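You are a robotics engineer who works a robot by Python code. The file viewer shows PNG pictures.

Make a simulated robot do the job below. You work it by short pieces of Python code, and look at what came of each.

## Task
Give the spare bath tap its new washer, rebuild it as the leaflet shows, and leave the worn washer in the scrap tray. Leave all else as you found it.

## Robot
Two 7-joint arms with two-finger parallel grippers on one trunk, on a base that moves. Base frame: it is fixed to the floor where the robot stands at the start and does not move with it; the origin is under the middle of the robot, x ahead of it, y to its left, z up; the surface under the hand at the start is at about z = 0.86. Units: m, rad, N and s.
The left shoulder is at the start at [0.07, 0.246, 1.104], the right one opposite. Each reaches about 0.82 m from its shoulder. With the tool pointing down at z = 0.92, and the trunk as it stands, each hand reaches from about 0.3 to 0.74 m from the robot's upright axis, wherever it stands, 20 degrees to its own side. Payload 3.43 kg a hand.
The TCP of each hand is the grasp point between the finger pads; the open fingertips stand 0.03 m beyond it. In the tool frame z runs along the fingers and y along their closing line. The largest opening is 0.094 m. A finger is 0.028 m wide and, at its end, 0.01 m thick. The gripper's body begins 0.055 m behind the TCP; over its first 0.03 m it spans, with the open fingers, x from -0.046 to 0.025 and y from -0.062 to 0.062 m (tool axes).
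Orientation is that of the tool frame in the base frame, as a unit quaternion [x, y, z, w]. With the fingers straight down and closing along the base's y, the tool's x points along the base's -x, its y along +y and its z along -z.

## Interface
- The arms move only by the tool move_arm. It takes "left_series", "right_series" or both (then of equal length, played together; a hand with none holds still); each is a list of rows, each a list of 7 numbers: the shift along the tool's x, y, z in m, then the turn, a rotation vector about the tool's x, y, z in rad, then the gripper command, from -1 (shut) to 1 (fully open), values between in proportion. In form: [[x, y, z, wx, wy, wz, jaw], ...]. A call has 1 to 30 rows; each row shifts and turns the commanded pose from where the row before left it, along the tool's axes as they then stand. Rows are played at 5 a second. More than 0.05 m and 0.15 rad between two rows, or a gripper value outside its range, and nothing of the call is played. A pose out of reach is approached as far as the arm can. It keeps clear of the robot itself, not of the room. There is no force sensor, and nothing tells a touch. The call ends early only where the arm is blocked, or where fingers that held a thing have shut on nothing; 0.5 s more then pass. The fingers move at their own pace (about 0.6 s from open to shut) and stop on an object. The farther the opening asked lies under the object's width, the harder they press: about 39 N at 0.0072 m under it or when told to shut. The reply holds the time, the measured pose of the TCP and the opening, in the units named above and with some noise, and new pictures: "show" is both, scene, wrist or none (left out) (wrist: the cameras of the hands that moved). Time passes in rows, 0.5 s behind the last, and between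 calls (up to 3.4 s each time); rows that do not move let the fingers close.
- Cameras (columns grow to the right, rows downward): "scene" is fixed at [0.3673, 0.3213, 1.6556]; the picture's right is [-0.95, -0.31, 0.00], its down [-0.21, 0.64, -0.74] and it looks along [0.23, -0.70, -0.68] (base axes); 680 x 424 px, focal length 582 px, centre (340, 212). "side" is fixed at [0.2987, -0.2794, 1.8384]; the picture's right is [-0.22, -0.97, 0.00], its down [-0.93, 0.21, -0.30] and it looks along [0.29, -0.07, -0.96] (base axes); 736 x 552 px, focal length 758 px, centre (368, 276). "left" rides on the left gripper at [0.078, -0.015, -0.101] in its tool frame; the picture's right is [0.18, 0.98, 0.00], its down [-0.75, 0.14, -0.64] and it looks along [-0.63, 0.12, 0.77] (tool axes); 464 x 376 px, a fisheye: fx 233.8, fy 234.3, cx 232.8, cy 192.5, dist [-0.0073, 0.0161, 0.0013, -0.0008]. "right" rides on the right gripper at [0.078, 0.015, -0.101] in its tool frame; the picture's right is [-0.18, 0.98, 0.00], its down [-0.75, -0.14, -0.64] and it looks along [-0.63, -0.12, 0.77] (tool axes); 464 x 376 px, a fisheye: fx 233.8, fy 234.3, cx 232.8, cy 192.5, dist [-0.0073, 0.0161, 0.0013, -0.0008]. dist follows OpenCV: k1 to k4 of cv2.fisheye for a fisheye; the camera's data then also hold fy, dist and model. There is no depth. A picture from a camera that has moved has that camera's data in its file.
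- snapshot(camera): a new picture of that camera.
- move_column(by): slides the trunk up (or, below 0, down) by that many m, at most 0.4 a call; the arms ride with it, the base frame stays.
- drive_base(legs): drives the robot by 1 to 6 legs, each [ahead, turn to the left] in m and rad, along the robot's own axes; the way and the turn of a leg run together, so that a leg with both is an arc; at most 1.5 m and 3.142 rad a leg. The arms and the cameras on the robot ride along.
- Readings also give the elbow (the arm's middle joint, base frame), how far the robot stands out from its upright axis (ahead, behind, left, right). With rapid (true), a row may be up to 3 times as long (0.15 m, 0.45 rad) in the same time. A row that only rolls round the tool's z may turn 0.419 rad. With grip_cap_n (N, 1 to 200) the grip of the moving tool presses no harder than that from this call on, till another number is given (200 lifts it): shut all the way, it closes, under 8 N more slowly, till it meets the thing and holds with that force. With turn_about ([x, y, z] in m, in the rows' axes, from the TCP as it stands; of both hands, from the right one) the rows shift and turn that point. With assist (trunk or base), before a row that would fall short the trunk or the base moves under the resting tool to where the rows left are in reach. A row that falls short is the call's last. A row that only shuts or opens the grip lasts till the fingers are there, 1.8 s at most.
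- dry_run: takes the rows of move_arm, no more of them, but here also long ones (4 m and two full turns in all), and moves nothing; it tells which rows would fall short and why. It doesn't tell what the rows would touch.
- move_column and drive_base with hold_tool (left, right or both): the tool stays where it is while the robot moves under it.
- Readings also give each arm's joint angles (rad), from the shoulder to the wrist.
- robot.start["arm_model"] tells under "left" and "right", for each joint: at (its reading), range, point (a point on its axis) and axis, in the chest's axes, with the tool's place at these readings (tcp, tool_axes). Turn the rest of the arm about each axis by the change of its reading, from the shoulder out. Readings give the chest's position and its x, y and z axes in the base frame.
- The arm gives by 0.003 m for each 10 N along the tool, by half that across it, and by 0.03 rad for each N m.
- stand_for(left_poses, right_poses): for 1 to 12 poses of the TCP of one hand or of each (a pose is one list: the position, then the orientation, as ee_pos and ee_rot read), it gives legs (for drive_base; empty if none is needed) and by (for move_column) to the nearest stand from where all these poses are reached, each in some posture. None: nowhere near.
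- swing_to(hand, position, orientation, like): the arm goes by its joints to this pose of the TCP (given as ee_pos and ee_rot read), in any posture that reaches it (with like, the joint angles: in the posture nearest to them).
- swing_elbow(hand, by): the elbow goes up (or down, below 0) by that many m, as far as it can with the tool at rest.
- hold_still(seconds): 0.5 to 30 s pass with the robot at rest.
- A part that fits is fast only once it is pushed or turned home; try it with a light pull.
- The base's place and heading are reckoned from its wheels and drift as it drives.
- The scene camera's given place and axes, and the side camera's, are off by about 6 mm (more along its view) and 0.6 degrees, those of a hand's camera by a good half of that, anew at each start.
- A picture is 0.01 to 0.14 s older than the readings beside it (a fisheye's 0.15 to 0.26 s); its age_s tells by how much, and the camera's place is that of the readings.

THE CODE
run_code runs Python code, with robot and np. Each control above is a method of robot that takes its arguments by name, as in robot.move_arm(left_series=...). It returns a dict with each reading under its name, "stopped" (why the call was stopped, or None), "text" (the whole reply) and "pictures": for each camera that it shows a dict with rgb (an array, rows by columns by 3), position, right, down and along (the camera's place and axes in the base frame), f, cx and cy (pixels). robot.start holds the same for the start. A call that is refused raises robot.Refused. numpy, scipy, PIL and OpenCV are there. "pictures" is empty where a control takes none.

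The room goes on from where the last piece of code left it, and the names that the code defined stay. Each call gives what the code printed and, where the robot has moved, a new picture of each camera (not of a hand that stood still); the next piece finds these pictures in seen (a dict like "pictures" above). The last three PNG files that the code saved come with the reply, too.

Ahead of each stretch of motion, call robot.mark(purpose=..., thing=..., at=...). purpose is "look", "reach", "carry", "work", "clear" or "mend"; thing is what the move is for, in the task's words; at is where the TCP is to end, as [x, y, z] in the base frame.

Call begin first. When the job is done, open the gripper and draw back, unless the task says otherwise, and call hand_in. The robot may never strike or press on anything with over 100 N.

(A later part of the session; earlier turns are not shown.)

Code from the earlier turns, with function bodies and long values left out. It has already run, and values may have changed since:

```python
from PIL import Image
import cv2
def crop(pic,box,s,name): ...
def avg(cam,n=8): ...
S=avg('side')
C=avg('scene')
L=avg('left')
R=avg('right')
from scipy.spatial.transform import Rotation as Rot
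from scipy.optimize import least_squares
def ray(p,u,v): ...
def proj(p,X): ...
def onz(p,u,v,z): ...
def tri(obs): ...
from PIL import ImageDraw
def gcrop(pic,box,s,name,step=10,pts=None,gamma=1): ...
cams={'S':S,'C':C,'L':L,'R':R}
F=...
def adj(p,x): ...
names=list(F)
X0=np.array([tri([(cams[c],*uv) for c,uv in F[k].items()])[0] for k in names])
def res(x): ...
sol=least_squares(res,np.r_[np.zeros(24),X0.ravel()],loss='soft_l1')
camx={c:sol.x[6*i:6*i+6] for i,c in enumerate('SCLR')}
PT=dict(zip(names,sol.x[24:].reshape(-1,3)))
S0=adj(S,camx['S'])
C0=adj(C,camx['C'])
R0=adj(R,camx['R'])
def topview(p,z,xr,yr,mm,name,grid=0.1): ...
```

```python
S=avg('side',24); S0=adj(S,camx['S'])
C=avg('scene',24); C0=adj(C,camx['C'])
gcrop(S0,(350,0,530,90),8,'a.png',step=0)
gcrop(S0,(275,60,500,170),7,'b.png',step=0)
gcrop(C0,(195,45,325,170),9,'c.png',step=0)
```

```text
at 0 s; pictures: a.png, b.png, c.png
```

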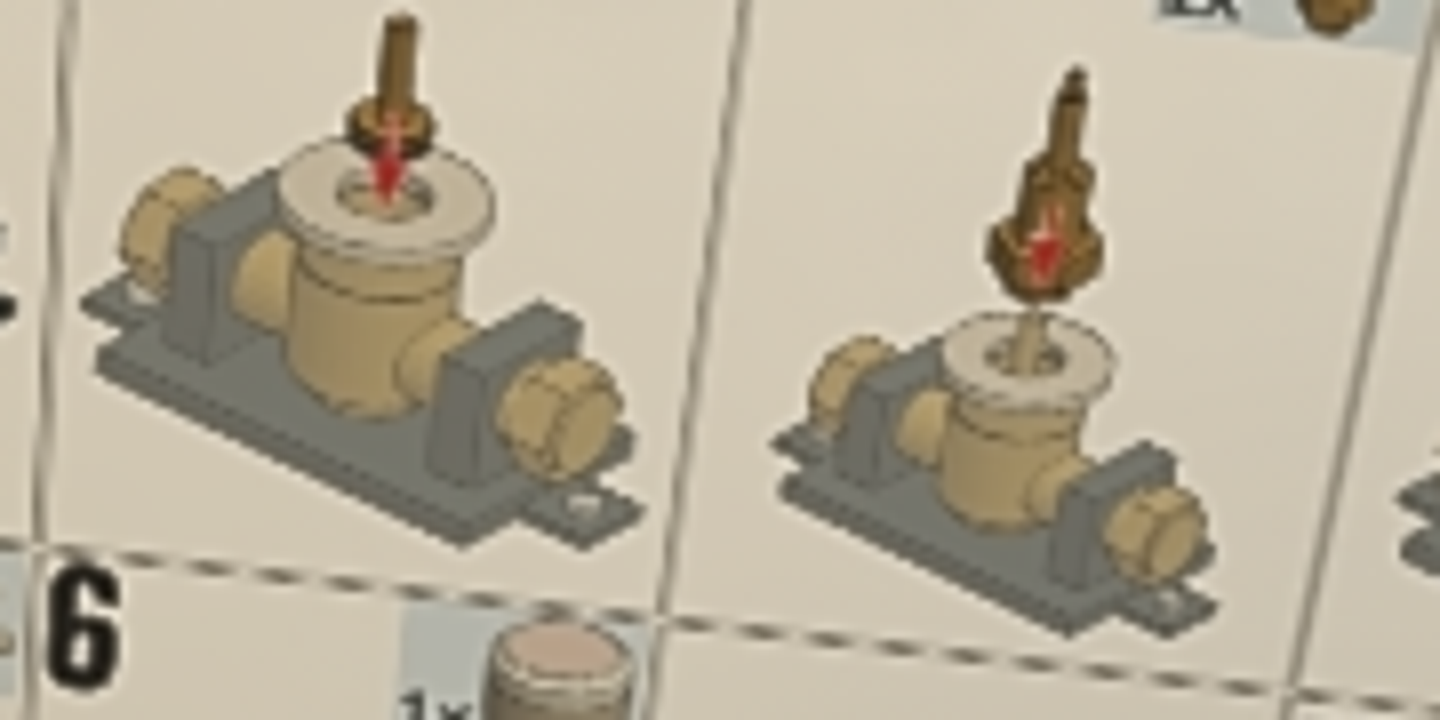

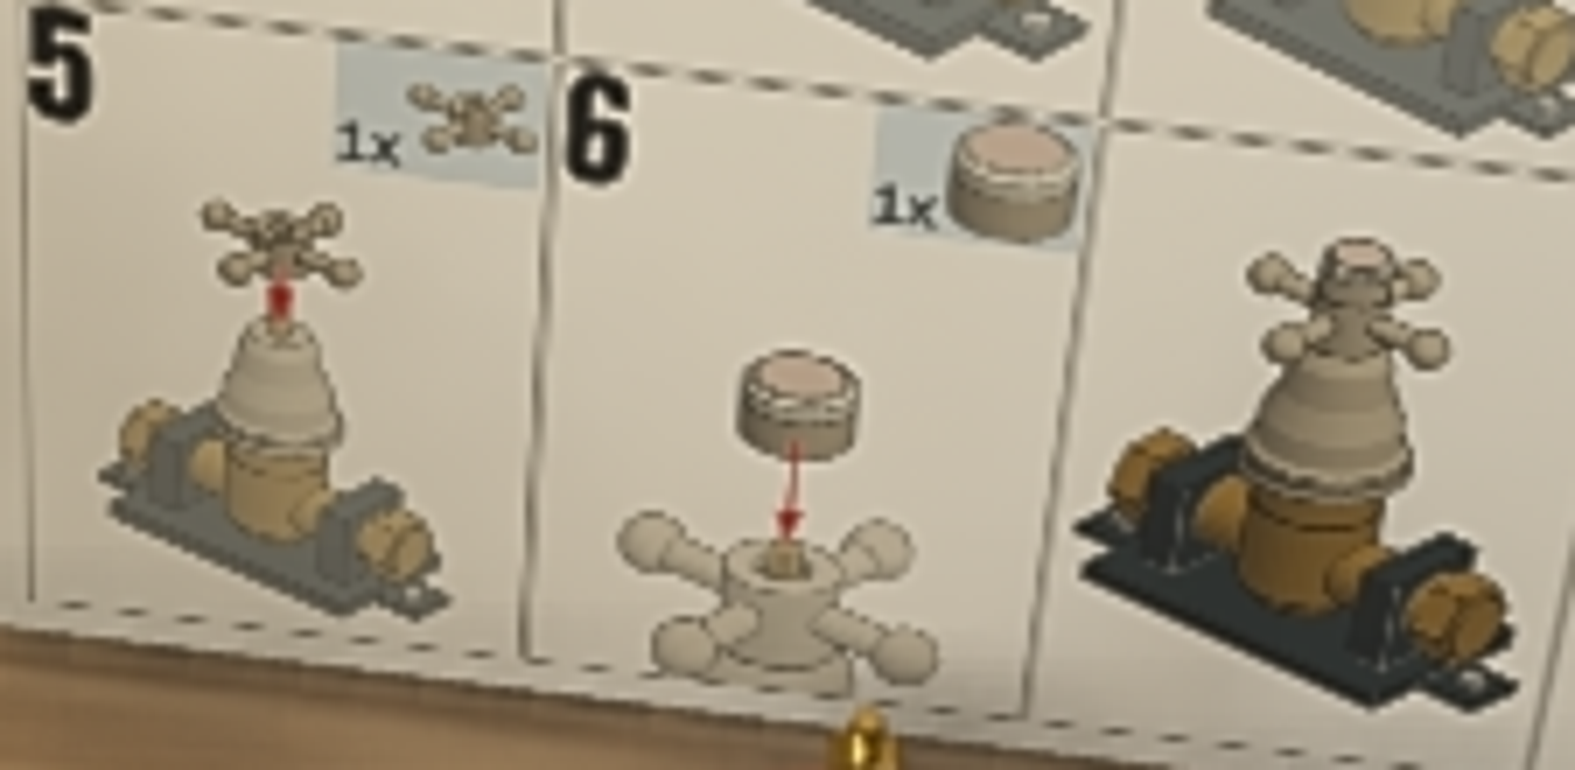

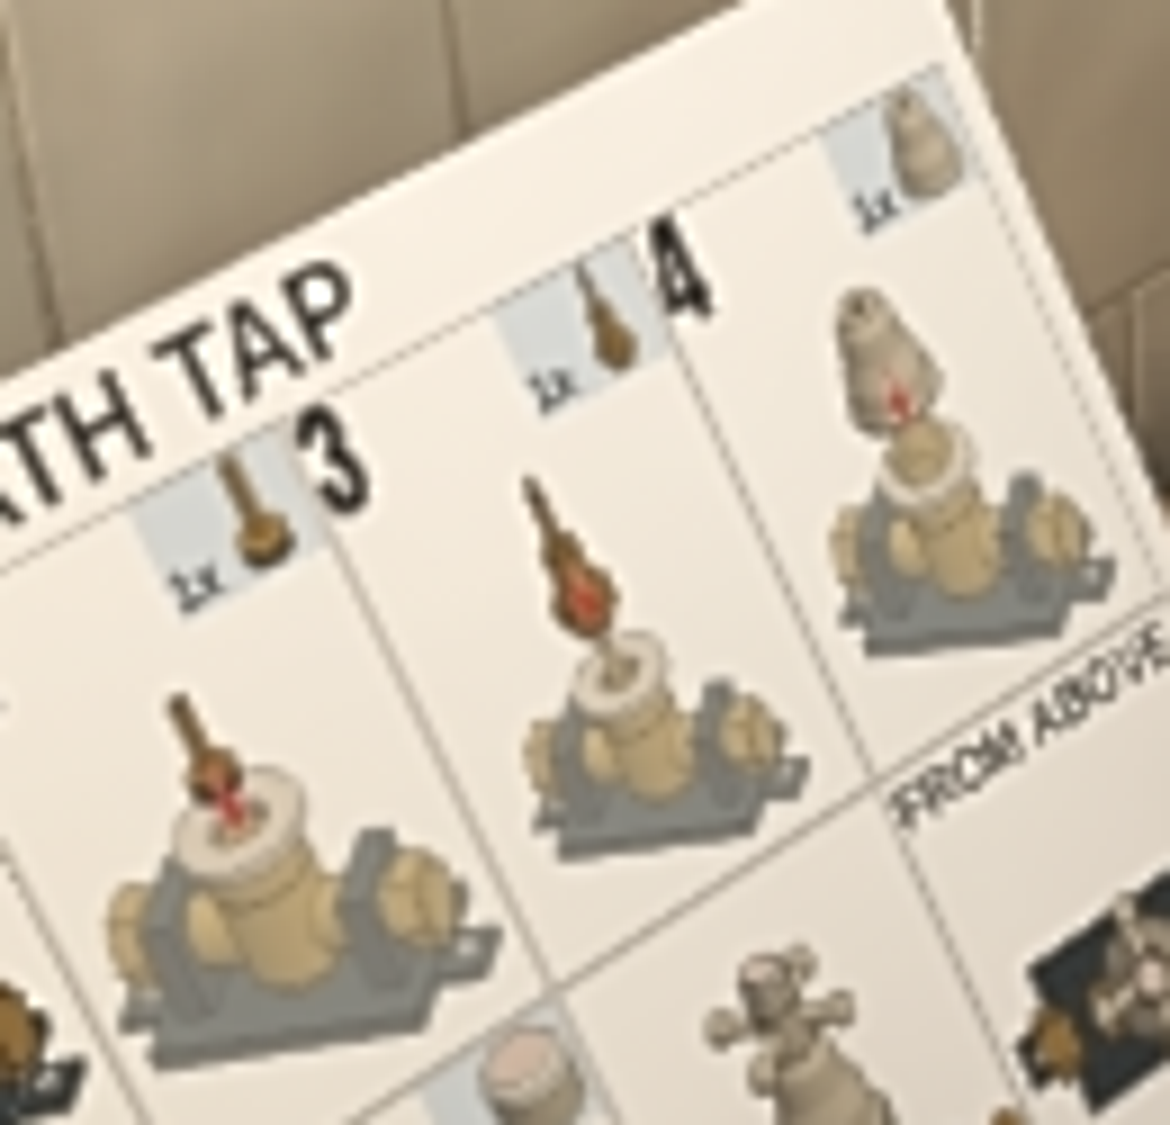

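```python
a=np.radians(-19.2); U=np.array([np.cos(a),np.sin(a),0]); W=np.array([-np.sin(a),np.cos(a),0]); Z=np.array([0,0,1.])
def uw(X): return np.array([np.dot(X,U),np.dot(X,W),X[2]])
def xy(u,w,z=0): return u*U+w*W+z*Z
def onplane(p,uv,n,c):
    o,d=ray(p,*uv); return o+d*(c-o@n)/(d@n)
wR=uw(PT['leafR'])[1]; wL=uw(PT['leafL'])[1]
print(uw(PT['leafR']),uw(PT['leafL']))
print('TR',uw(onplane(C0,(296,36.5),W,wR)),'TL',uw(onplane(C0,(120.5,125.5),W,wL)), uw(onplane(S0,(623,0),W,wR)))
# tray rim corners
for s,c in [((480+810/5,90+108/5),(290+231/5,60+322/5)),((480+1152/5,90+120/5),(290+341/5,60+231/5)),((480+1174/5,90+347/5),(290+459/5,60+270/5)),((480+822/5,90+343/5),(290+356/5,60+368/5))]:
    X,e=tri([(S0,*s),(C0,*c)]); print('tray',X,uw(X),e)
print('cactus arm',tri([(S0,480+298/5,90+823/5),(C0,290+568/5,60+445/5)]))
print('pot',onz(C0,290+666/5,60+755/5,0.915),onz(R0,875/5,90+268/5,0.915))
o,d=ray(C0,290+705/5,60+362/5); print('cactus top',o+d*(-0.522-o[1])/d[1])
for k in ['cap','wtop','r1','r2','r3','r4','post','bottle','ring','seg']: print(k,uw(PT[k]))
def quat(yaw,tilt=0):
    # yaw 0: tool x toward base -x ; tilt>0 leans the wrist toward the tool's +x (camera side)
    return (Rot.from_euler('z',yaw,degrees=True)*Rot.from_quat([0,1,0,0])*Rot.from_euler('y',-tilt,degrees=True))
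print(quat(0,15).as_matrix())
def pose(p,r): return list(map(float,p))+list(map(float,r.as_quat()))
r=robot.stand_for(left_poses=[pose([0.591,-0.198,1.03],quat(-19)),pose([0.591,-0.198,0.96],quat(-19)),pose([0.62,-0.03,0.9],quat(-19))],
  right_poses=[pose([0.591,-0.198,0.96],quat(40)),pose([0.682,-0.716,0.91],quat(60)),pose([0.69,-0.81,0.92],quat(60)),pose([0.69,-0.81,1.18],quat(60))])
print(r)
gcrop(C0,(420,15,680,220),5,'a.png',step=20)
gcrop(S0,(360,240,600,552),3.5,'b.png',step=20)
```

```text
[ 0.8382 -0.4005  0.8596] [0.8442 0.0202 0.8685]
TR [ 0.9826 -0.4005  1.1253] TL [0.9847 0.0202 1.1341] [ 0.9721 -0.4005  1.0862]
tray [ 0.7371 -0.7797  0.8778] [ 0.9525 -0.4939  0.8778] [0.0005, 0.0005]
tray [ 0.7112 -0.8726  0.878 ] [ 0.9586 -0.5902  0.878 ] [0.0006, 0.0006]
tray [ 0.6436 -0.8515  0.8817] [ 0.8879 -0.5925  0.8817] [0.0011, 0.0011]
tray [ 0.6671 -0.7572  0.8813] [ 0.879  -0.4957  0.8813] [0.001, 0.001]
cactus arm (array([ 0.5232, -0.5283,  1.0314]), [0.0004, 0.0004])
pot [ 0.4702 -0.5058  0.915 ] [ 0.4649 -0.5037  0.915 ]
cactus top [ 0.4778 -0.522   1.0821]
cap [0.6237 0.0073 1.0115]
wtop [ 0.8792 -0.4518  0.8975]
r1 [ 0.7669 -0.331   1.1073]
r2 [ 0.7655 -0.3746  1.1069]
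r3 [ 0.7615 -0.4089  1.1066]
r4 [ 0.7493 -0.4528  1.1081]
post [ 0.7556 -0.1594  1.0461]
bottle [0.8072 0.0869 0.9966]
ring [ 0.7759 -0.046   0.8669]
seg [ 0.5967 -0.1733  0.9022]
[[-0.9659  0.      0.2588]
 [ 0.      1.      0.    ]
 [-0.2588  0.     -0.9659]]
{'stopped': None, 'text': 'legs: [[0.0, -0.644], [0.375, 0.0], [0.0, 0.644]]\nby: 0.1', 'legs': [[0.0, -0.644], [0.375, 0.0], [0.0, 0.644]], 'by': 0.1, 'pictures': {}}
at 0 s; pictures: scene, side, a.png, b.png
```

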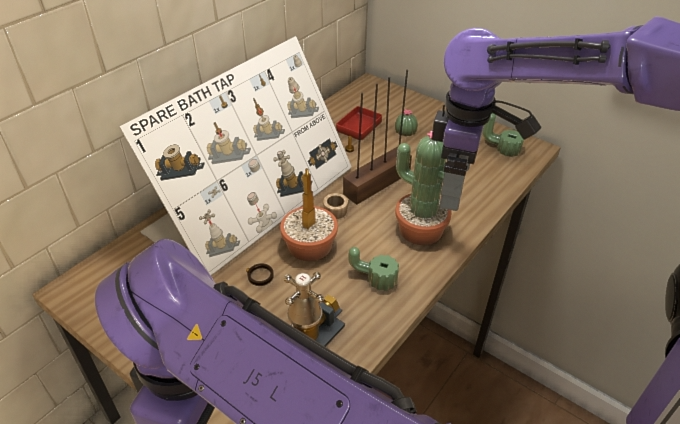

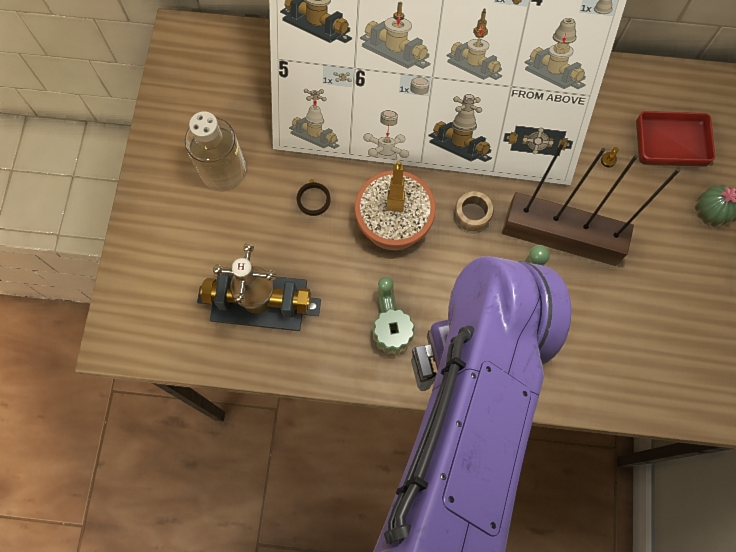

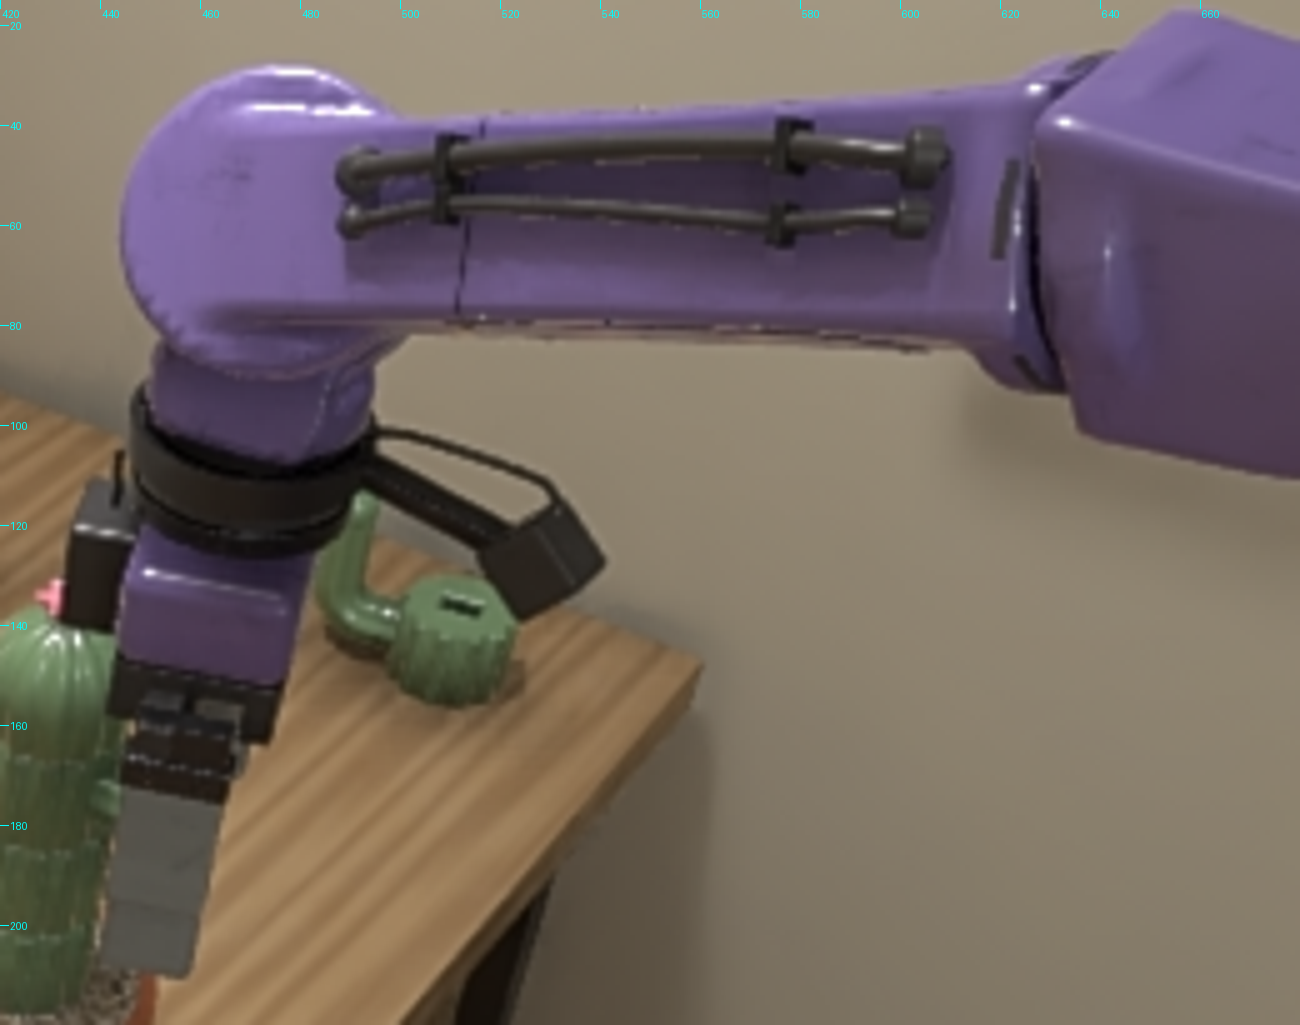

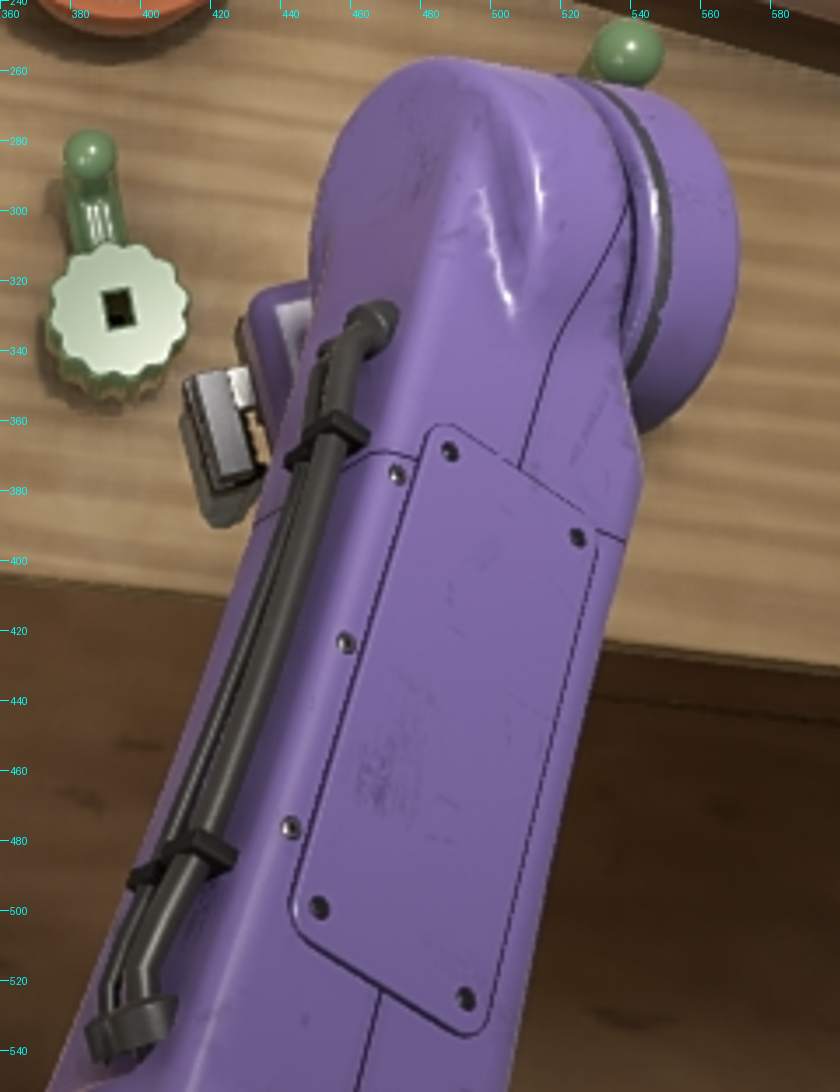

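```python
AM=robot.start['arm_model']
def fk(h,q,chest=(0,0,1.104),head=0):
    m=AM[h]; Rm=np.eye(3); t=np.zeros(3); pts=[]; axs=[]
    for i in range(7):
        p=np.array(m['point'][i]); ax=np.array(m['axis'][i]); ax=ax/np.linalg.norm(ax)
        pts.append(Rm@p+t); axs.append(Rm@ax)
        an=q[i]-m['at'][i]; K=np.array([[0,-ax[2],ax[1]],[ax[2],0,-ax[0]],[-ax[1],ax[0],0]])
        Ri=np.eye(3)+np.sin(an)*K+(1-np.cos(an))*K@K
        t=Rm@(p-Ri@p)+t; Rm=Rm@Ri
    tcp=Rm@np.array(m['tcp'])+t; T=Rm@np.array(m['tool_axes']).T
    c,s=np.cos(head),np.sin(head); H=np.array([[c,-s,0],[s,c,0],[0,0,1]]); c=np.array(chest)
    return np.array(pts)@H.T+c,np.array(axs)@H.T,H@tcp+c,H@T
def ik(h,p,r,q0,chest,head,it=60):
    q=np.array(q0,float); rg=np.array(AM[h]['range']); Rt=r.as_matrix()
    for k in range(it):
        pts,axs,tcp,T=fk(h,q,chest,head)
        e=np.r_[np.array(p)-tcp,0.3*Rot.from_matrix(Rt@T.T).as_rotvec()]
        if np.linalg.norm(e)<2e-4: break
        J=np.r_[np.cross(axs,tcp-pts).T,0.3*axs.T]
        dq=J.T@np.linalg.solve(J@J.T+1e-4*np.eye(6),e); dq*=min(1,0.3/np.abs(dq).max())
        q=np.clip(q+dq,rg[:,0],rg[:,1])
    return q,np.linalg.norm(e)
def armpts(h,q,chest,head):
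    pts,axs,tcp,T=fk(h,q,chest,head); w=pts[5]; d=(pts[4]-w)/np.linalg.norm(pts[4]-w)
    return np.array([w+d*s for s in np.linspace(0,0.33,12)]+[pts[3]+(pts[1]-pts[3])*s for s in np.linspace(0,1,8)]+[tcp-T[:,2]*s for s in(-0.03,0,0.055,0.1,0.135)])
qR=robot.start['right_joint angles']; qL=robot.start['left_joint angles']
A=np.r_[armpts('right',qR,(0.001,0,1.104),0),armpts('left',qL,(0.001,0,1.104),0)]
gcrop(C0,(0,0,680,424),2,'a.png',step=0,pts=A); gcrop(S0,(300,200,650,552),2.5,'b.png',step=0,pts=A)
rods=np.array([PT['rb%d'%i]+(PT['r%d'%i]-PT['rb%d'%i])*s for i in(1,2,3,4) for s in np.linspace(0,1,21)])
for (bu,bw,hd) in [(0.22,-0.27,0),(0.22,-0.3,0),(0.22,-0.3,10),(0.22,-0.33,15),(0.22,-0.25,-10),(0.22,-0.25,-19),(0.25,-0.25,-19),(0.25,-0.28,-10),(0.25,-0.32,0)]:
  for zc in (1.2,1.25):
    ch=xy(bu,bw,zc); h=np.radians(hd); out=[]
    for p,r in [([0.682,-0.716,0.91],quat(60)),([0.682,-0.716,1.16],quat(60)),([0.68,-0.805,0.93],quat(60)),([0.591,-0.198,0.955],quat(40))]:
        q,e=ik('right',p,r,qR,ch,h); pts=fk('right',q,ch,h)[0]; ap=armpts('right',q,ch,h)[:12]
        out.append('%.3f/%.3f/%.3f'%(np.linalg.norm(pts[5]-pts[1]),e,np.linalg.norm(ap[:,None]-rods,axis=2).min()))
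    print(bu,bw,hd,zc,out)
```

```text
0.22 -0.27 0 1.2 ['0.523/0.000/0.090', '0.535/0.000/0.270', '0.549/0.000/0.136', '0.553/0.002/0.287']
0.22 -0.27 0 1.25 ['0.535/0.000/0.095', '0.523/0.000/0.274', '0.558/0.000/0.142', '0.560/0.002/0.286']
0.22 -0.3 0 1.2 ['0.525/0.000/0.090', '0.537/0.000/0.270', '0.546/0.000/0.139', '0.580/0.007/0.251']
0.22 -0.3 0 1.25 ['0.537/0.000/0.095', '0.525/0.000/0.274', '0.556/0.000/0.145', '0.586/0.011/0.250']
0.22 -0.3 10 1.2 ['0.490/0.000/0.098', '0.502/0.000/0.273', '0.515/0.000/0.146', '0.539/0.000/0.311']
0.22 -0.3 10 1.25 ['0.502/0.000/0.104', '0.490/0.000/0.274', '0.525/0.000/0.152', '0.547/0.001/0.313']
0.22 -0.33 15 1.2 ['0.476/0.000/0.102', '0.489/0.000/0.274', '0.499/0.000/0.151', '0.546/0.000/0.310']
0.22 -0.33 15 1.25 ['0.489/0.000/0.108', '0.476/0.000/0.274', '0.509/0.000/0.156', '0.553/0.000/0.313']
0.22 -0.25 -10 1.2 ['0.561/0.000/0.079', '0.572/0.000/0.264', '0.587/0.000/0.122', '0.574/0.015/0.241']
0.22 -0.25 -10 1.25 ['0.572/0.000/0.083', '0.561/0.000/0.272', '0.595/0.000/0.126', '0.581/0.020/0.239']
0.22 -0.25 -19 1.2 ['0.599/0.000/0.060', '0.609/0.000/0.250', '0.623/0.000/0.099', '0.598/0.108/0.183']
0.22 -0.25 -19 1.25 ['0.609/0.000/0.063', '0.599/0.000/0.263', '0.627/0.004/0.092', '0.603/0.121/0.183']
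0.25 -0.25 -19 1.2 ['0.569/0.000/0.076', '0.580/0.000/0.262', '0.593/0.000/0.121', '0.584/0.090/0.172']
0.25 -0.25 -19 1.25 ['0.580/0.000/0.080', '0.569/0.000/0.270', '0.602/0.000/0.124', '0.590/0.099/0.173']
0.25 -0.28 -10 1.2 ['0.534/0.000/0.087', '0.546/0.000/0.269', '0.555/0.000/0.136', '0.584/0.048/0.188']
0.25 -0.28 -10 1.25 ['0.546/0.000/0.092', '0.534/0.000/0.274', '0.564/0.000/0.142', '0.590/0.057/0.188']
0.25 -0.32 0 1.2 ['0.499/0.000/0.097', '0.511/0.000/0.272', '0.516/0.000/0.149', '0.585/0.019/0.211']
0.25 -0.32 0 1.25 ['0.511/0.000/0.103', '0.499/0.000/0.274', '0.526/0.000/0.153', '0.592/0.026/0.211']
at 0 s; pictures: a.png, b.png
```

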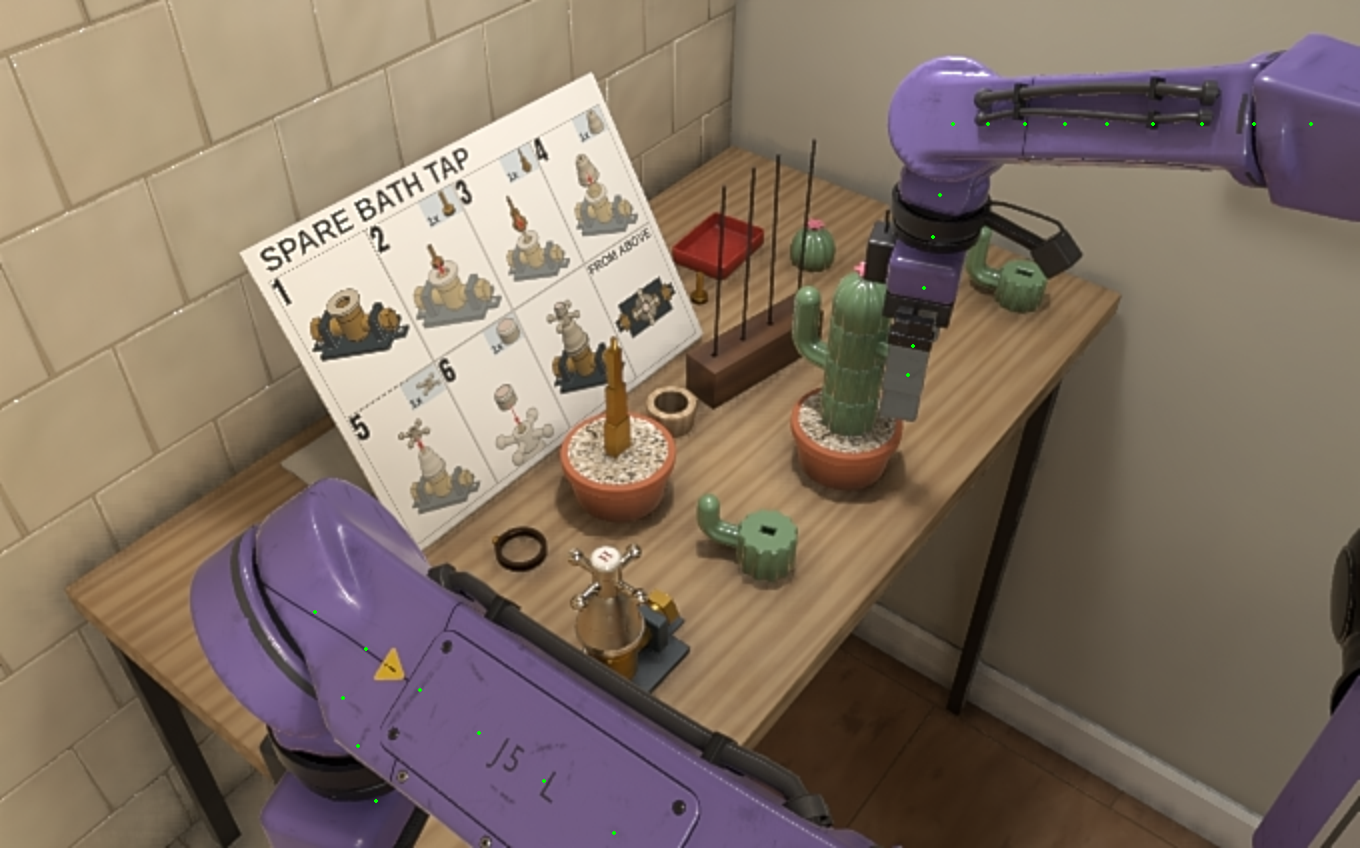

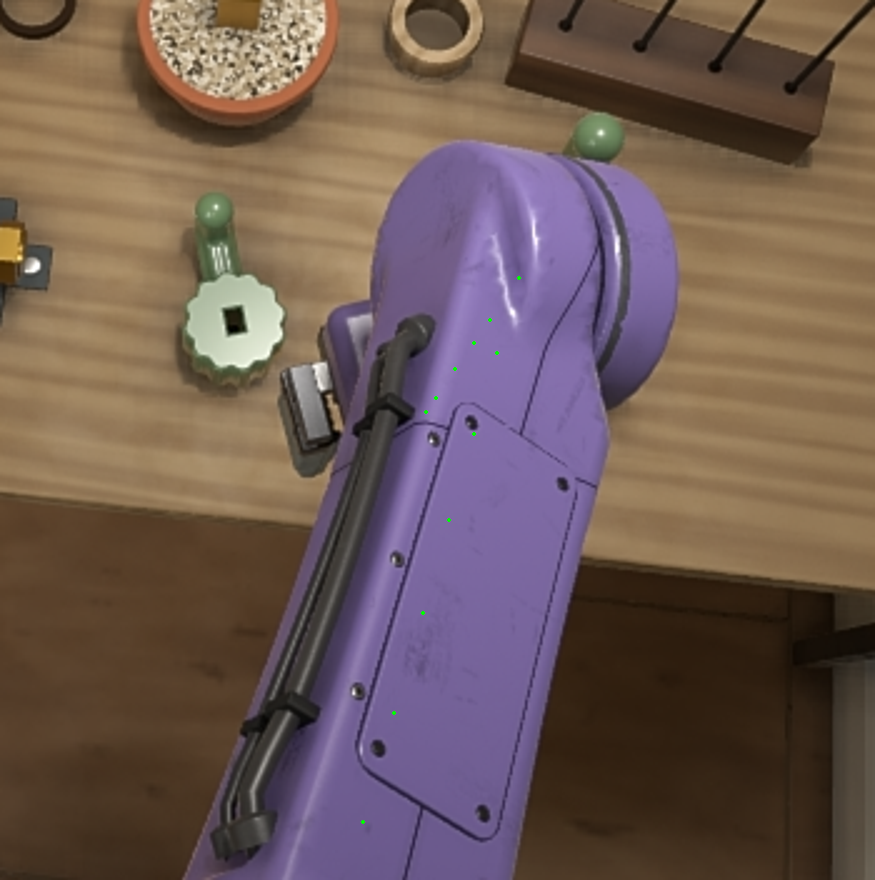

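```python
for uv in [(430,316),(615,424),(500,357)]: print('skirt',uw(onz(C0,*uv,0)))
gcrop(R0,(250,0,400,40),8,'a.png'); gcrop(C0,(410,280,680,424),5,'b.png',step=20,gamma=0.6)
def drivepath(legs,s=(0.003,0.001,0.0)):
    x,y,h=s; out=[]
    for d,t in legs:
        for i in range(40):
            h+=t/80; x+=d/40*np.cos(h); y+=d/40*np.sin(h); h+=t/80; out.append((x,y,h))
    return np.array(out)
goal=xy(0.235,-0.275); hg=np.radians(8); print(goal)
for l2 in (0.0,0.1,0.15,0.2):
    f=lambda v:[[0,v[0]],[v[1],0],[l2,hg-v[0]]]
    v=least_squares(lambda v:drivepath(f(v))[-1,:2]-goal[:2],[-1.3,0.3]).x; pa=drivepath(f(v)); o=[]
    for hp in [(0.48,0.10),(0.38,-0.17),(0.36,-0.14),(0.15,-0.33)]:
        Q=np.c_[pa[:,0]+hp[0]*np.cos(pa[:,2])-hp[1]*np.sin(pa[:,2]),pa[:,1]+hp[0]*np.sin(pa[:,2])+hp[1]*np.cos(pa[:,2])]
        o.append((Q@W[:2]).min())
    print(l2,np.array(f(v)).round(3).tolist(),np.array(o))
from scipy.spatial.transform import Slerp
CMD={h:[np.array(robot.start[h+'_ee_pos'],float),Rot.from_quat(robot.start[h+'_ee_rot']),1.0] for h in('left','right')}
def jaw(g): return float(np.clip(2*g/0.094-1,-1,1))
def rows_from(h,poses):
    p,r,j=CMD[h]; rows=[]
    for P_,R_,J_ in poses:
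        rows.append([*map(float,r.inv().apply(P_-p)),*map(float,(r.inv()*R_).as_rotvec()),float(J_)]); p,r=P_,R_
    return rows
def path(h,wps,r=None,j=None,v=0.04,n=None,blend=0.03,start=None,rs=(0,1),js=(0,1),ease=True):
    p0,r0,j0=start or CMD[h]; r=r0 if r is None else r; j=j0 if j is None else j
    Pw=[np.array(p0,float)]+[np.array(w,float) for w in wps]; D=[Pw[0]]
    for i in range(1,len(Pw)-1):
        a_,b_,c_=Pw[i-1:i+2]; la=np.linalg.norm(b_-a_); lc=np.linalg.norm(c_-b_)
        A_=b_+(a_-b_)*min(blend/la,.5); C_=b_+(c_-b_)*min(blend/lc,.5)
        D+=[(1-t)**2*A_+2*t*(1-t)*b_+t*t*C_ for t in np.linspace(0,1,12)]
    D.append(Pw[-1]); D=np.array(D); s=np.r_[0,np.cumsum(np.linalg.norm(np.diff(D,axis=0),axis=1)+1e-9)]
    ang=(r0.inv()*r).magnitude()
    if n is None:
        n=int(np.ceil(max(s[-1]/v,ang/0.13/(rs[1]-rs[0]),1)))
        if ease and n>1: n+=1
    wt=np.ones(n)
    if ease and n>2: wt[0]=0.55; wt[-1]=0.45
    T=np.cumsum(wt)/wt.sum(); rv=(r0.inv()*r).as_rotvec(); out=[]
    fr=lambda t,ab:float(np.clip((t-ab[0])/(ab[1]-ab[0]),0,1))
    for t in T:
        out.append([np.array([np.interp(t*s[-1],s,D[:,k]) for k in range(3)]),r0*Rot.from_rotvec(rv*fr(t,rs)),j0+(j-j0)*fr(t,js)])
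    return out
LOG=[]
def show(r):
    global LAST
    LAST=r; LOG.append({k:v for k,v in r.items() if k!='pictures'})
    print('t',r.get('time'),'stopped',r['stopped'],'base',r.get('robot x, y, heading'),'chest',r.get('chest position'))
    for h in('left','right'):
        if h+'_ee_pos' in r:
            e=(Rot.from_quat(r[h+'_ee_rot'])*CMD[h][1].inv()).as_rotvec()
            print(h,np.array(r[h+'_ee_pos']),'err mm',((np.array(r[h+'_ee_pos'])-CMD[h][0])*1000).round(1),'rot',e.round(3),'gap',r[h+'_finger_gap'],'q',r[h+'_joint angles'],'elb',r[h+'_elbow'])
def go(left=None,right=None,dry=False,**kw):
    n=max(len(left or []),len(right or [])); a={}
    for h,ps in(('left',left),('right',right)):
        if ps: a[h+'_series']=rows_from(h,ps+[ps[-1]]*(n-len(ps)))
    if dry: r=robot.dry_run(**a); print(n,'rows:',r['text']); return r
    r=robot.move_arm(**a,**kw)
    for h,ps in(('left',left),('right',right)):
        if ps: CMD[h]=list(ps[-1])
    show(r)
    if r['stopped']: print(r['text'])
    return r
pl=path('left',[[0.48,0.10,1.1231]],quat(-27.5),n=8); pr=path('right',[[0.37,-0.16,1.0908]],quat(10),n=8)
go(pl,pr,dry=True)
```

```text
skirt [ 0.755  -0.7839  0.    ]
skirt [ 0.1023 -0.7794  0.    ]
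skirt [ 0.4837 -0.7815  0.    ]
[ 0.1315 -0.337   0.    ]
0.0 [[0.0, -1.208], [0.362, 0.0], [0.0, 1.347]] [-0.5783 -0.6753 -0.6407 -0.6375]
0.1 [[0.0, -1.381], [0.29, 0.0], [0.1, 1.521]] [-0.6148 -0.6637 -0.6312 -0.6397]
0.15 [[0.0, -1.479], [0.256, 0.0], [0.15, 1.619]] [-0.6266 -0.6545 -0.6212 -0.6411]
0.2 [[0.0, -1.587], [0.221, 0.0], [0.2, 1.726]] [-0.6327 -0.6474 -0.6136 -0.6423]
8 rows: right hand would fall short: row 3, 4, 5, 6, 7, 8 (row 3: the arm would meet the robot's body; short by 0.036 m and 0.017 rad; another posture of the arm reaches the last pose; with assist the robot looks for a place from which the rows are in reach)
at 0 s; pictures: scene, side, a.png, b.png
```

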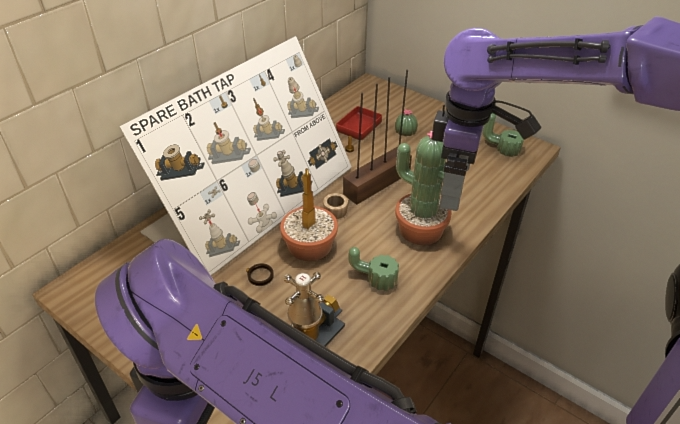

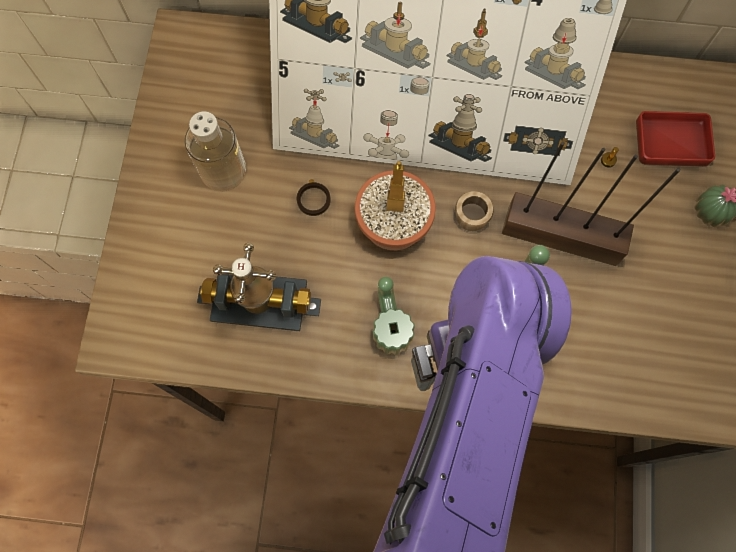

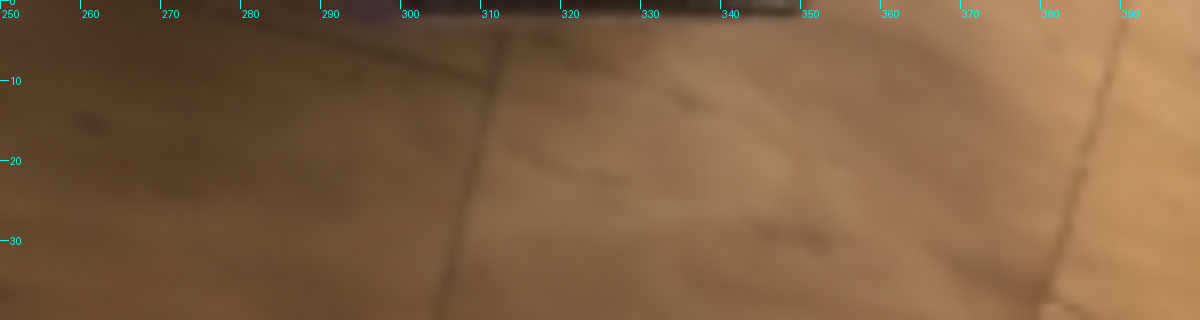

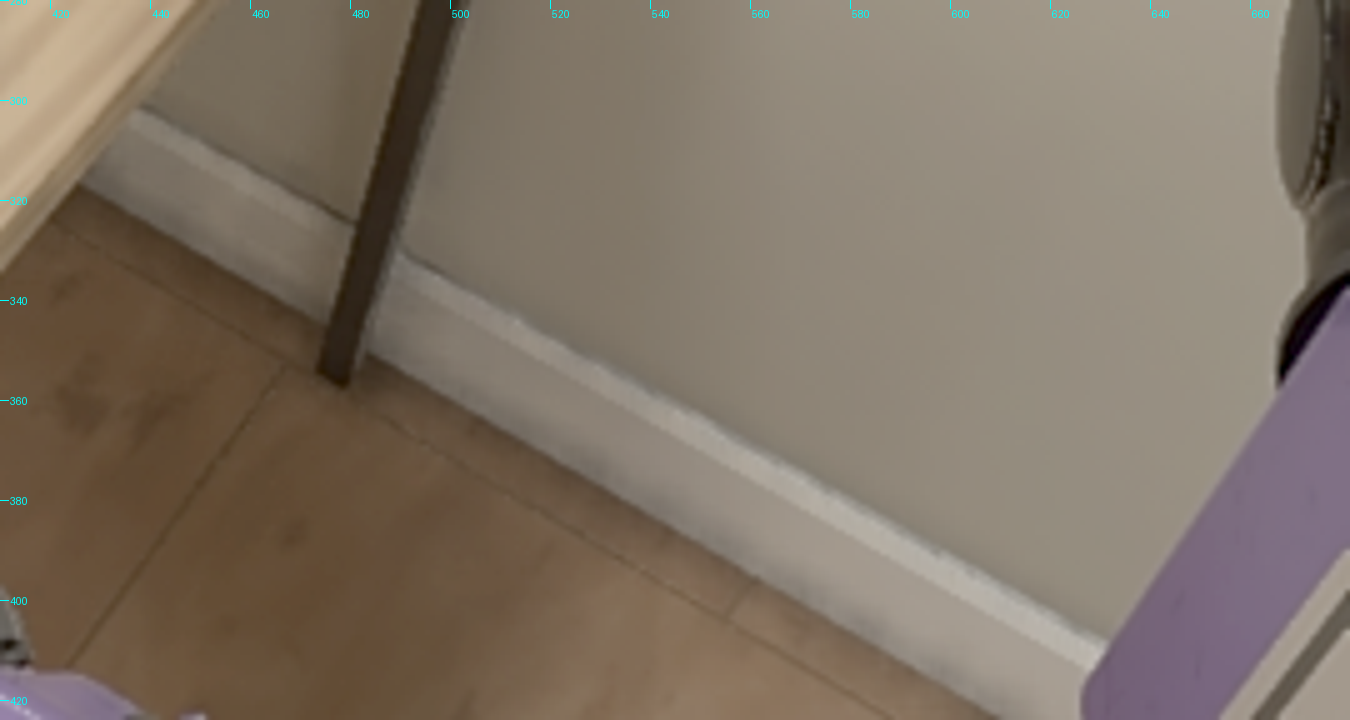

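```python
q=np.array(qR)
for P_,R_,_ in pr:
    q,e=ik('right',P_,R_,q,(0.001,0,1.104),0); print(P_,q.round(2),round(e,4),fk('right',q)[0][3])
for wps,yaw in [([[0.37,-0.16,1.09]],0),([[0.37,-0.16,1.09]],30),([[0.42,-0.16,1.09]],0),([[0.5,-0.1,1.09]],0),([[0.40,-0.16,1.0]],0),([[0.40,-0.16,0.95]],20),([[0.5,-0.3,1.05],[0.475,0.07,0.9]],20),([[0.475,0.07,0.82]],20),([[0.25,-0.38,1.05]],0)]:
    print(wps,yaw); go(None,path('right',wps,quat(yaw)),dry=True)
```

```text
[ 0.4134 -0.3953  1.0908] [ 2.97 -0.14 -0.53  1.9   0.62 -1.39 -0.22] 0.0002 [ 0.1451 -0.2204  1.3841]
[ 0.4067 -0.3588  1.0908] [ 2.97 -0.31 -0.54  1.97  0.79 -1.42 -0.29] 0.0003 [ 0.1435 -0.1718  1.3757]
[ 0.3999 -0.3224  1.0908] [ 2.97 -0.4  -0.48  2.03  0.89 -1.46 -0.28] 0.0222 [ 0.1428 -0.1457  1.3674]
[ 0.3932 -0.2859  1.0908] [ 2.97 -0.4  -0.36  2.09  0.89 -1.46 -0.22] 0.0673 [ 0.1441 -0.1427  1.3658]
[ 0.3865 -0.2494  1.0908] [ 2.97 -0.4  -0.22  2.14  0.88 -1.47 -0.12] 0.1131 [ 0.145  -0.139   1.3641]
[ 0.3798 -0.2129  1.0908] [ 2.97 -0.4  -0.06  2.18  0.85 -1.47 -0.01] 0.1577 [ 0.1453 -0.1347  1.3622]
[ 0.373  -0.1764  1.0908] [ 2.97  0.58  0.56  2.13 -0.13 -1.54  1.05] 0.0277 [ 0.138  -0.3929  1.3461]
[ 0.37   -0.16    1.0908] [ 2.97  0.59  0.64  2.12 -0.14 -1.55  1.12] 0.0002 [ 0.1366 -0.3933  1.3463]
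[[0.37, -0.16, 1.09]] 0
8 rows: right hand would fall short: row 3, 4, 5, 6, 7, 8 (row 3: the arm would meet the robot's body; short by 0.036 m and 0.0 rad; another posture of the arm reaches the last pose; with assist the robot looks for a place from which the rows are in reach)
[[0.37, -0.16, 1.09]] 30
8 rows: right hand would fall short: row 3, 4, 5, 6, 7, 8 (row 3: the arm would meet the robot's body; short by 0.036 m and 0.07 rad; another posture of the arm reaches the last pose; with assist the robot looks for a place from which the rows are in reach)
[[0.42, -0.16, 1.09]] 0
8 rows: right hand would fall short: row 3, 4, 5, 6, 7, 8 (row 3: the arm would meet the robot's body; short by 0.017 m and 0.0 rad; another posture of the arm reaches the last pose; with assist the robot looks for a place from which the rows are in reach)
[[0.5, -0.1, 1.09]] 0
10 rows: right hand would fall short: row 5, 6, 7, 8, 9, 10 (row 5: the arm would meet the robot's body; short by 0.009 m and 0.0 rad; another posture of the arm reaches the last pose; with assist the robot looks for a place from which the rows are in reach)
[[0.4, -0.16, 1.0]] 0
8 rows: right hand would fall short: row 3, 4, 5, 6, 7, 8 (row 3: the arm would meet the robot's body; short by 0.009 m and 0.0 rad; another posture of the arm reaches the last pose; with assist the robot looks for a place from which the rows are in reach)
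[[0.4, -0.16, 0.95]] 20
9 rows: right hand would fall short: row 4, 5, 6, 7, 8, 9 (row 4: the arm would meet the robot's body; short by 0.011 m and 0.017 rad; another posture of the arm reaches the last pose; with assist the robot looks for a place from which the rows are in reach)
[[0.5, -0.3, 1.05], [0.475, 0.07, 0.9]] 20
15 rows: every row is in reach
[[0.475, 0.07, 0.82]] 20
15 rows: every row is in reach
[[0.25, -0.38, 1.05]] 0
6 rows: right hand would fall short: row 3, 4, 5, 6 (row 3: the arm would meet the robot's body; short by 0.026 m and 0.0 rad; another posture of the arm reaches the last pose; with assist the robot looks for a place from which the rows are in reach)
at 0 s; pictures: scene, side
```

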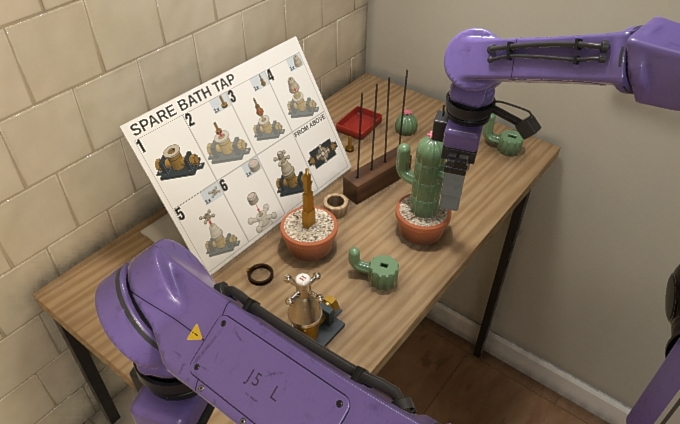

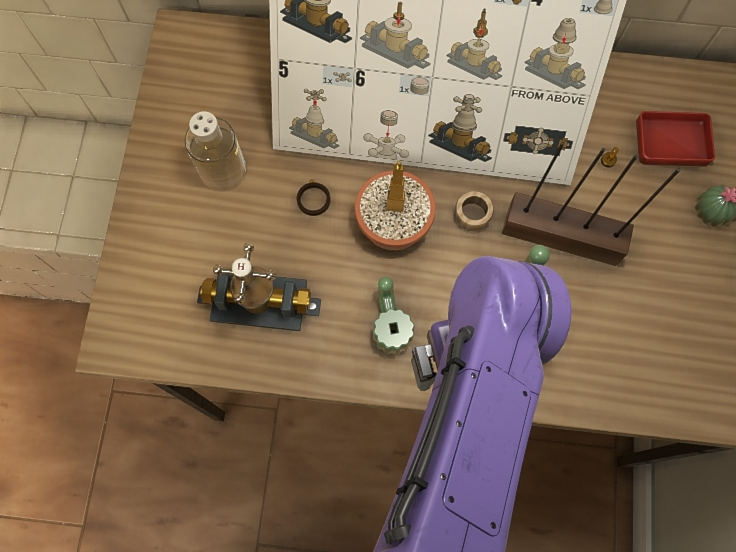

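```python
like,e=ik('right',[0.37,-0.16,1.19],quat(12),[2.8,0.3,0.35,2.1,0,-1.5,0.8],(0.001,0,1.234),0)
print(like,e,fk('right',like,(0.001,0,1.234))[0][3])
robot.mark(purpose='reach',thing='spare bath tap',at=[0.578,0.103,1.253])
r=robot.move_column(by=0.13)
for h in CMD: CMD[h][0]=CMD[h][0]+0.13*Z
show(r)
robot.mark(purpose='reach',thing='spare bath tap',at=[0.37,-0.16,1.19])
r=robot.swing_to(hand='right',position=[0.37,-0.16,1.19],orientation=list(map(float,quat(12).as_quat())),like=list(map(float,like)))
CMD['right']=[np.array([0.37,-0.16,1.19]),quat(12),1.0]; show(r); print(r['stands out'])
```

```text
[ 2.9671  0.5428  0.5755  2.1787 -0.1956 -1.4054  1.0102] 0.00019885254895398965 [ 0.1398 -0.382   1.4822]
t 2.2 stopped None base [0.0032, 0.0011, 0.001] chest [0.0004, -0.0003, 1.2336]
left [0.5777 0.1027 1.2536] err mm [-0.5  0.1  0.5] rot [0. 0. 0.] gap 0.094 q [2.508, -0.052, 0.394, 1.068, 0.354, -1.766, 0.918] elb [0.2634, 0.2191, 1.4501]
right [ 0.4162 -0.4156  1.2196] err mm [-0.9 -0.2 -1.2] rot [0. 0. 0.] gap 0.0943 q [2.958, -0.072, -0.541, 1.859, 0.559, -1.379, -0.202] elb [0.1472, -0.2441, 1.5156]
t 4.7 stopped None base [0.0032, 0.0011, 0.001] chest [-0.0006, -0.0005, 1.2331]
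left [0.5789 0.1034 1.2544] err mm [0.7 0.8 1.3] rot [0. 0. 0.] gap 0.094 q [2.508, -0.052, 0.394, 1.068, 0.354, -1.765, 0.918] elb [0.2634, 0.2191, 1.4501]
right [ 0.3695 -0.16    1.19  ] err mm [-0.5  0.   0. ] rot [-0.001 -0.006 -0.003] gap 0.0943 q [2.796, 0.717, 0.764, 2.18, -0.326, -1.562, 1.236] elb [0.1693, -0.4212, 1.4452]
[0.638, 0.272, 0.309, 0.498]
at 5 s; pictures: scene, right, left, side
```

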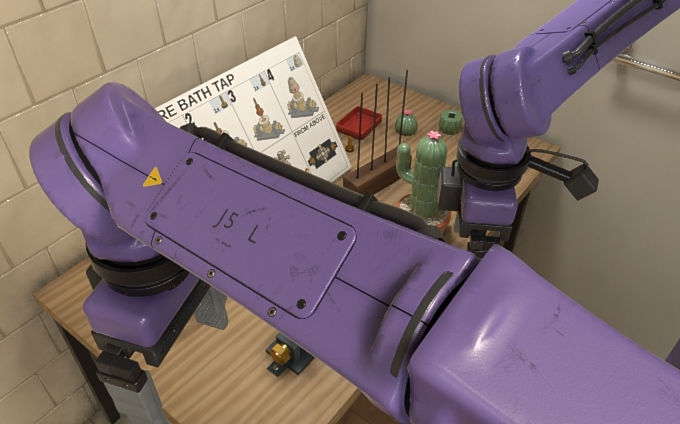

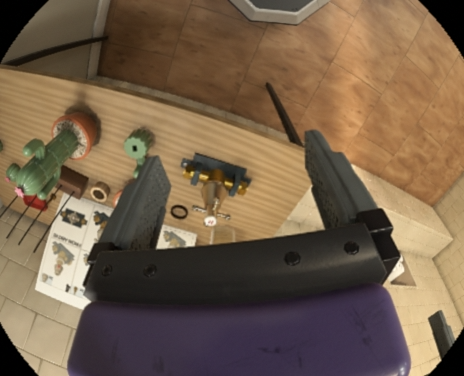

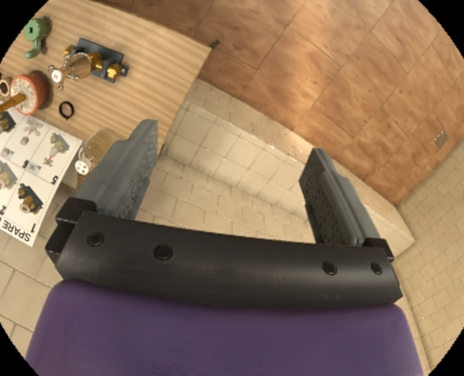

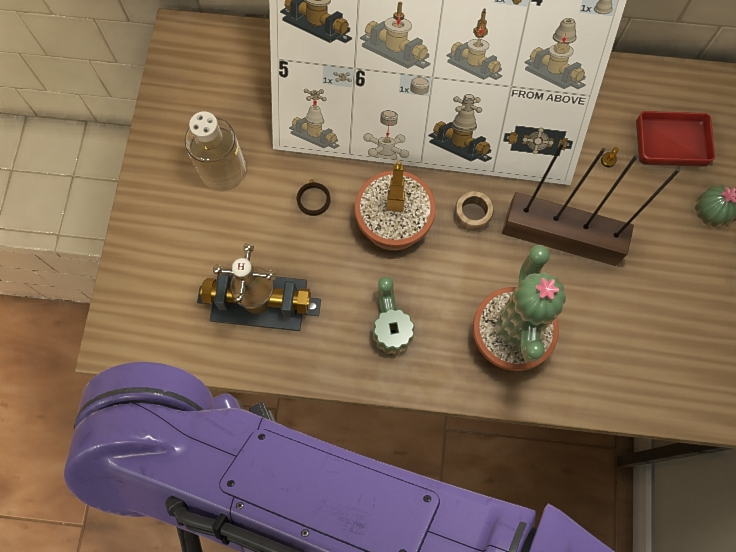

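```python
R1=avg('right'); L1=avg('left'); S1=adj(avg('side'),camx['S']); C1=adj(avg('scene'),camx['C'])
print('cactus',tri([(S1,546.5,288),(C1,434,135)]))
print('rail',uw(onplane(C1,(618,57),W,-0.72)),uw(onplane(C1,(628,50),W,-0.795)))
qR=LAST['right_joint angles']; qL=LAST['left_joint angles']
for bu,bw,hd in [(0.24,-0.2,8),(0.24,-0.2,0),(0.24,-0.21,4),(0.22,-0.21,8)]:
    b=xy(bu,bw); Hh=Rot.from_euler('z',hd,degrees=True); f=lambda p:Hh.inv().apply(np.array(p)-b)
    print('STAND',bu,bw,hd,b,f([0.591,-0.198,0]))
    go(path('left',[f([0.591,-0.198,1.12]),f([0.591,-0.198,0.96]),f([0.591,-0.198,1.07]),f(xy(0.56,0.16,1.0)),f(xy(0.56,0.16,0.895)),f(xy(0.70,0.16,0.895))],quat(-19.9-hd),v=0.045,rs=(0,0.3),blend=0.001),dry=True)
    go(None,path('right',[f([0.591,-0.198,1.1]),f([0.591,-0.198,0.95])],quat(40-hd),v=0.045,rs=(0,0.6),blend=0.001),dry=True)
    go(None,path('right',[f([0.69,-0.81,1.19]),f([0.69,-0.81,0.92]),f([0.682,-0.716,0.91])],quat(60-hd),v=0.045,rs=(0,0.6),blend=0.001),dry=True)
    q=np.array(qR)
    for P_,R_,_ in path('right',[f([0.69,-0.81,1.19]),f([0.69,-0.81,0.92]),f([0.682,-0.716,0.91])],quat(60-hd),v=0.03):
        q,e=ik('right',P_,R_,q,(0,0,1.234),0)
    ap=armpts('right',q,b+1.234*Z,np.radians(hd)); print(q,e,'clear',np.linalg.norm(ap[:12,None]-rods,axis=2).min(),'elbow',uw(ap[12]))
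```

```text
cactus (array([ 0.4703, -0.5069,  1.0885]), [0.0002, 0.0002])
rail [ 0.4426 -0.72    1.1248] [ 0.4422 -0.795   1.1095]
STAND 0.24 -0.2 8 [ 0.1609 -0.2678  0.    ] [0.4357 0.0093 0.    ]
22 rows: every row is in reach
9 rows: every row is in reach
20 rows: every row is in reach
[ 2.1602  1.2996  0.4652  1.5511 -1.0461 -1.2319 -0.4501] 2.1806849814357393e-06 clear 0.0863400587721068 elbow [ 0.6204 -0.591   1.2623]
STAND 0.24 -0.2 0 [ 0.1609 -0.2678  0.    ] [0.4301 0.0698 0.    ]
21 rows: every row is in reach
10 rows: every row is in reach
19 rows: every row is in reach
[ 1.8998  1.0409  0.6982  1.4227 -0.9516 -1.2092 -0.4859] 1.3128507017474212e-06 clear 0.0854895357334766 elbow [ 0.6183 -0.5834  1.2652]
STAND 0.24 -0.21 4 [ 0.1576 -0.2772  0.    ] [0.4379 0.0488 0.    ]
21 rows: every row is in reach
10 rows: every row is in reach
19 rows: every row is in reach
[ 1.9958  1.1448  0.6071  1.4966 -0.9922 -1.2031 -0.4492] 1.4628494861096132e-06 clear 0.08818422114732799 elbow [ 0.6246 -0.5924  1.2676]
STAND 0.22 -0.21 8 [ 0.1387 -0.2707  0.    ] [0.458 0.009 0.   ]
21 rows: every row is in reach
10 rows: every row is in reach
20 rows: every row is in reach
[ 2.0566  1.2137  0.5362  1.457  -0.9743 -1.2105 -0.4914] 1.863347556004011e-06 clear 0.08506571556260523 elbow [ 0.6176 -0.5816  1.2654]
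at 5 s; pictures: scene, side
```

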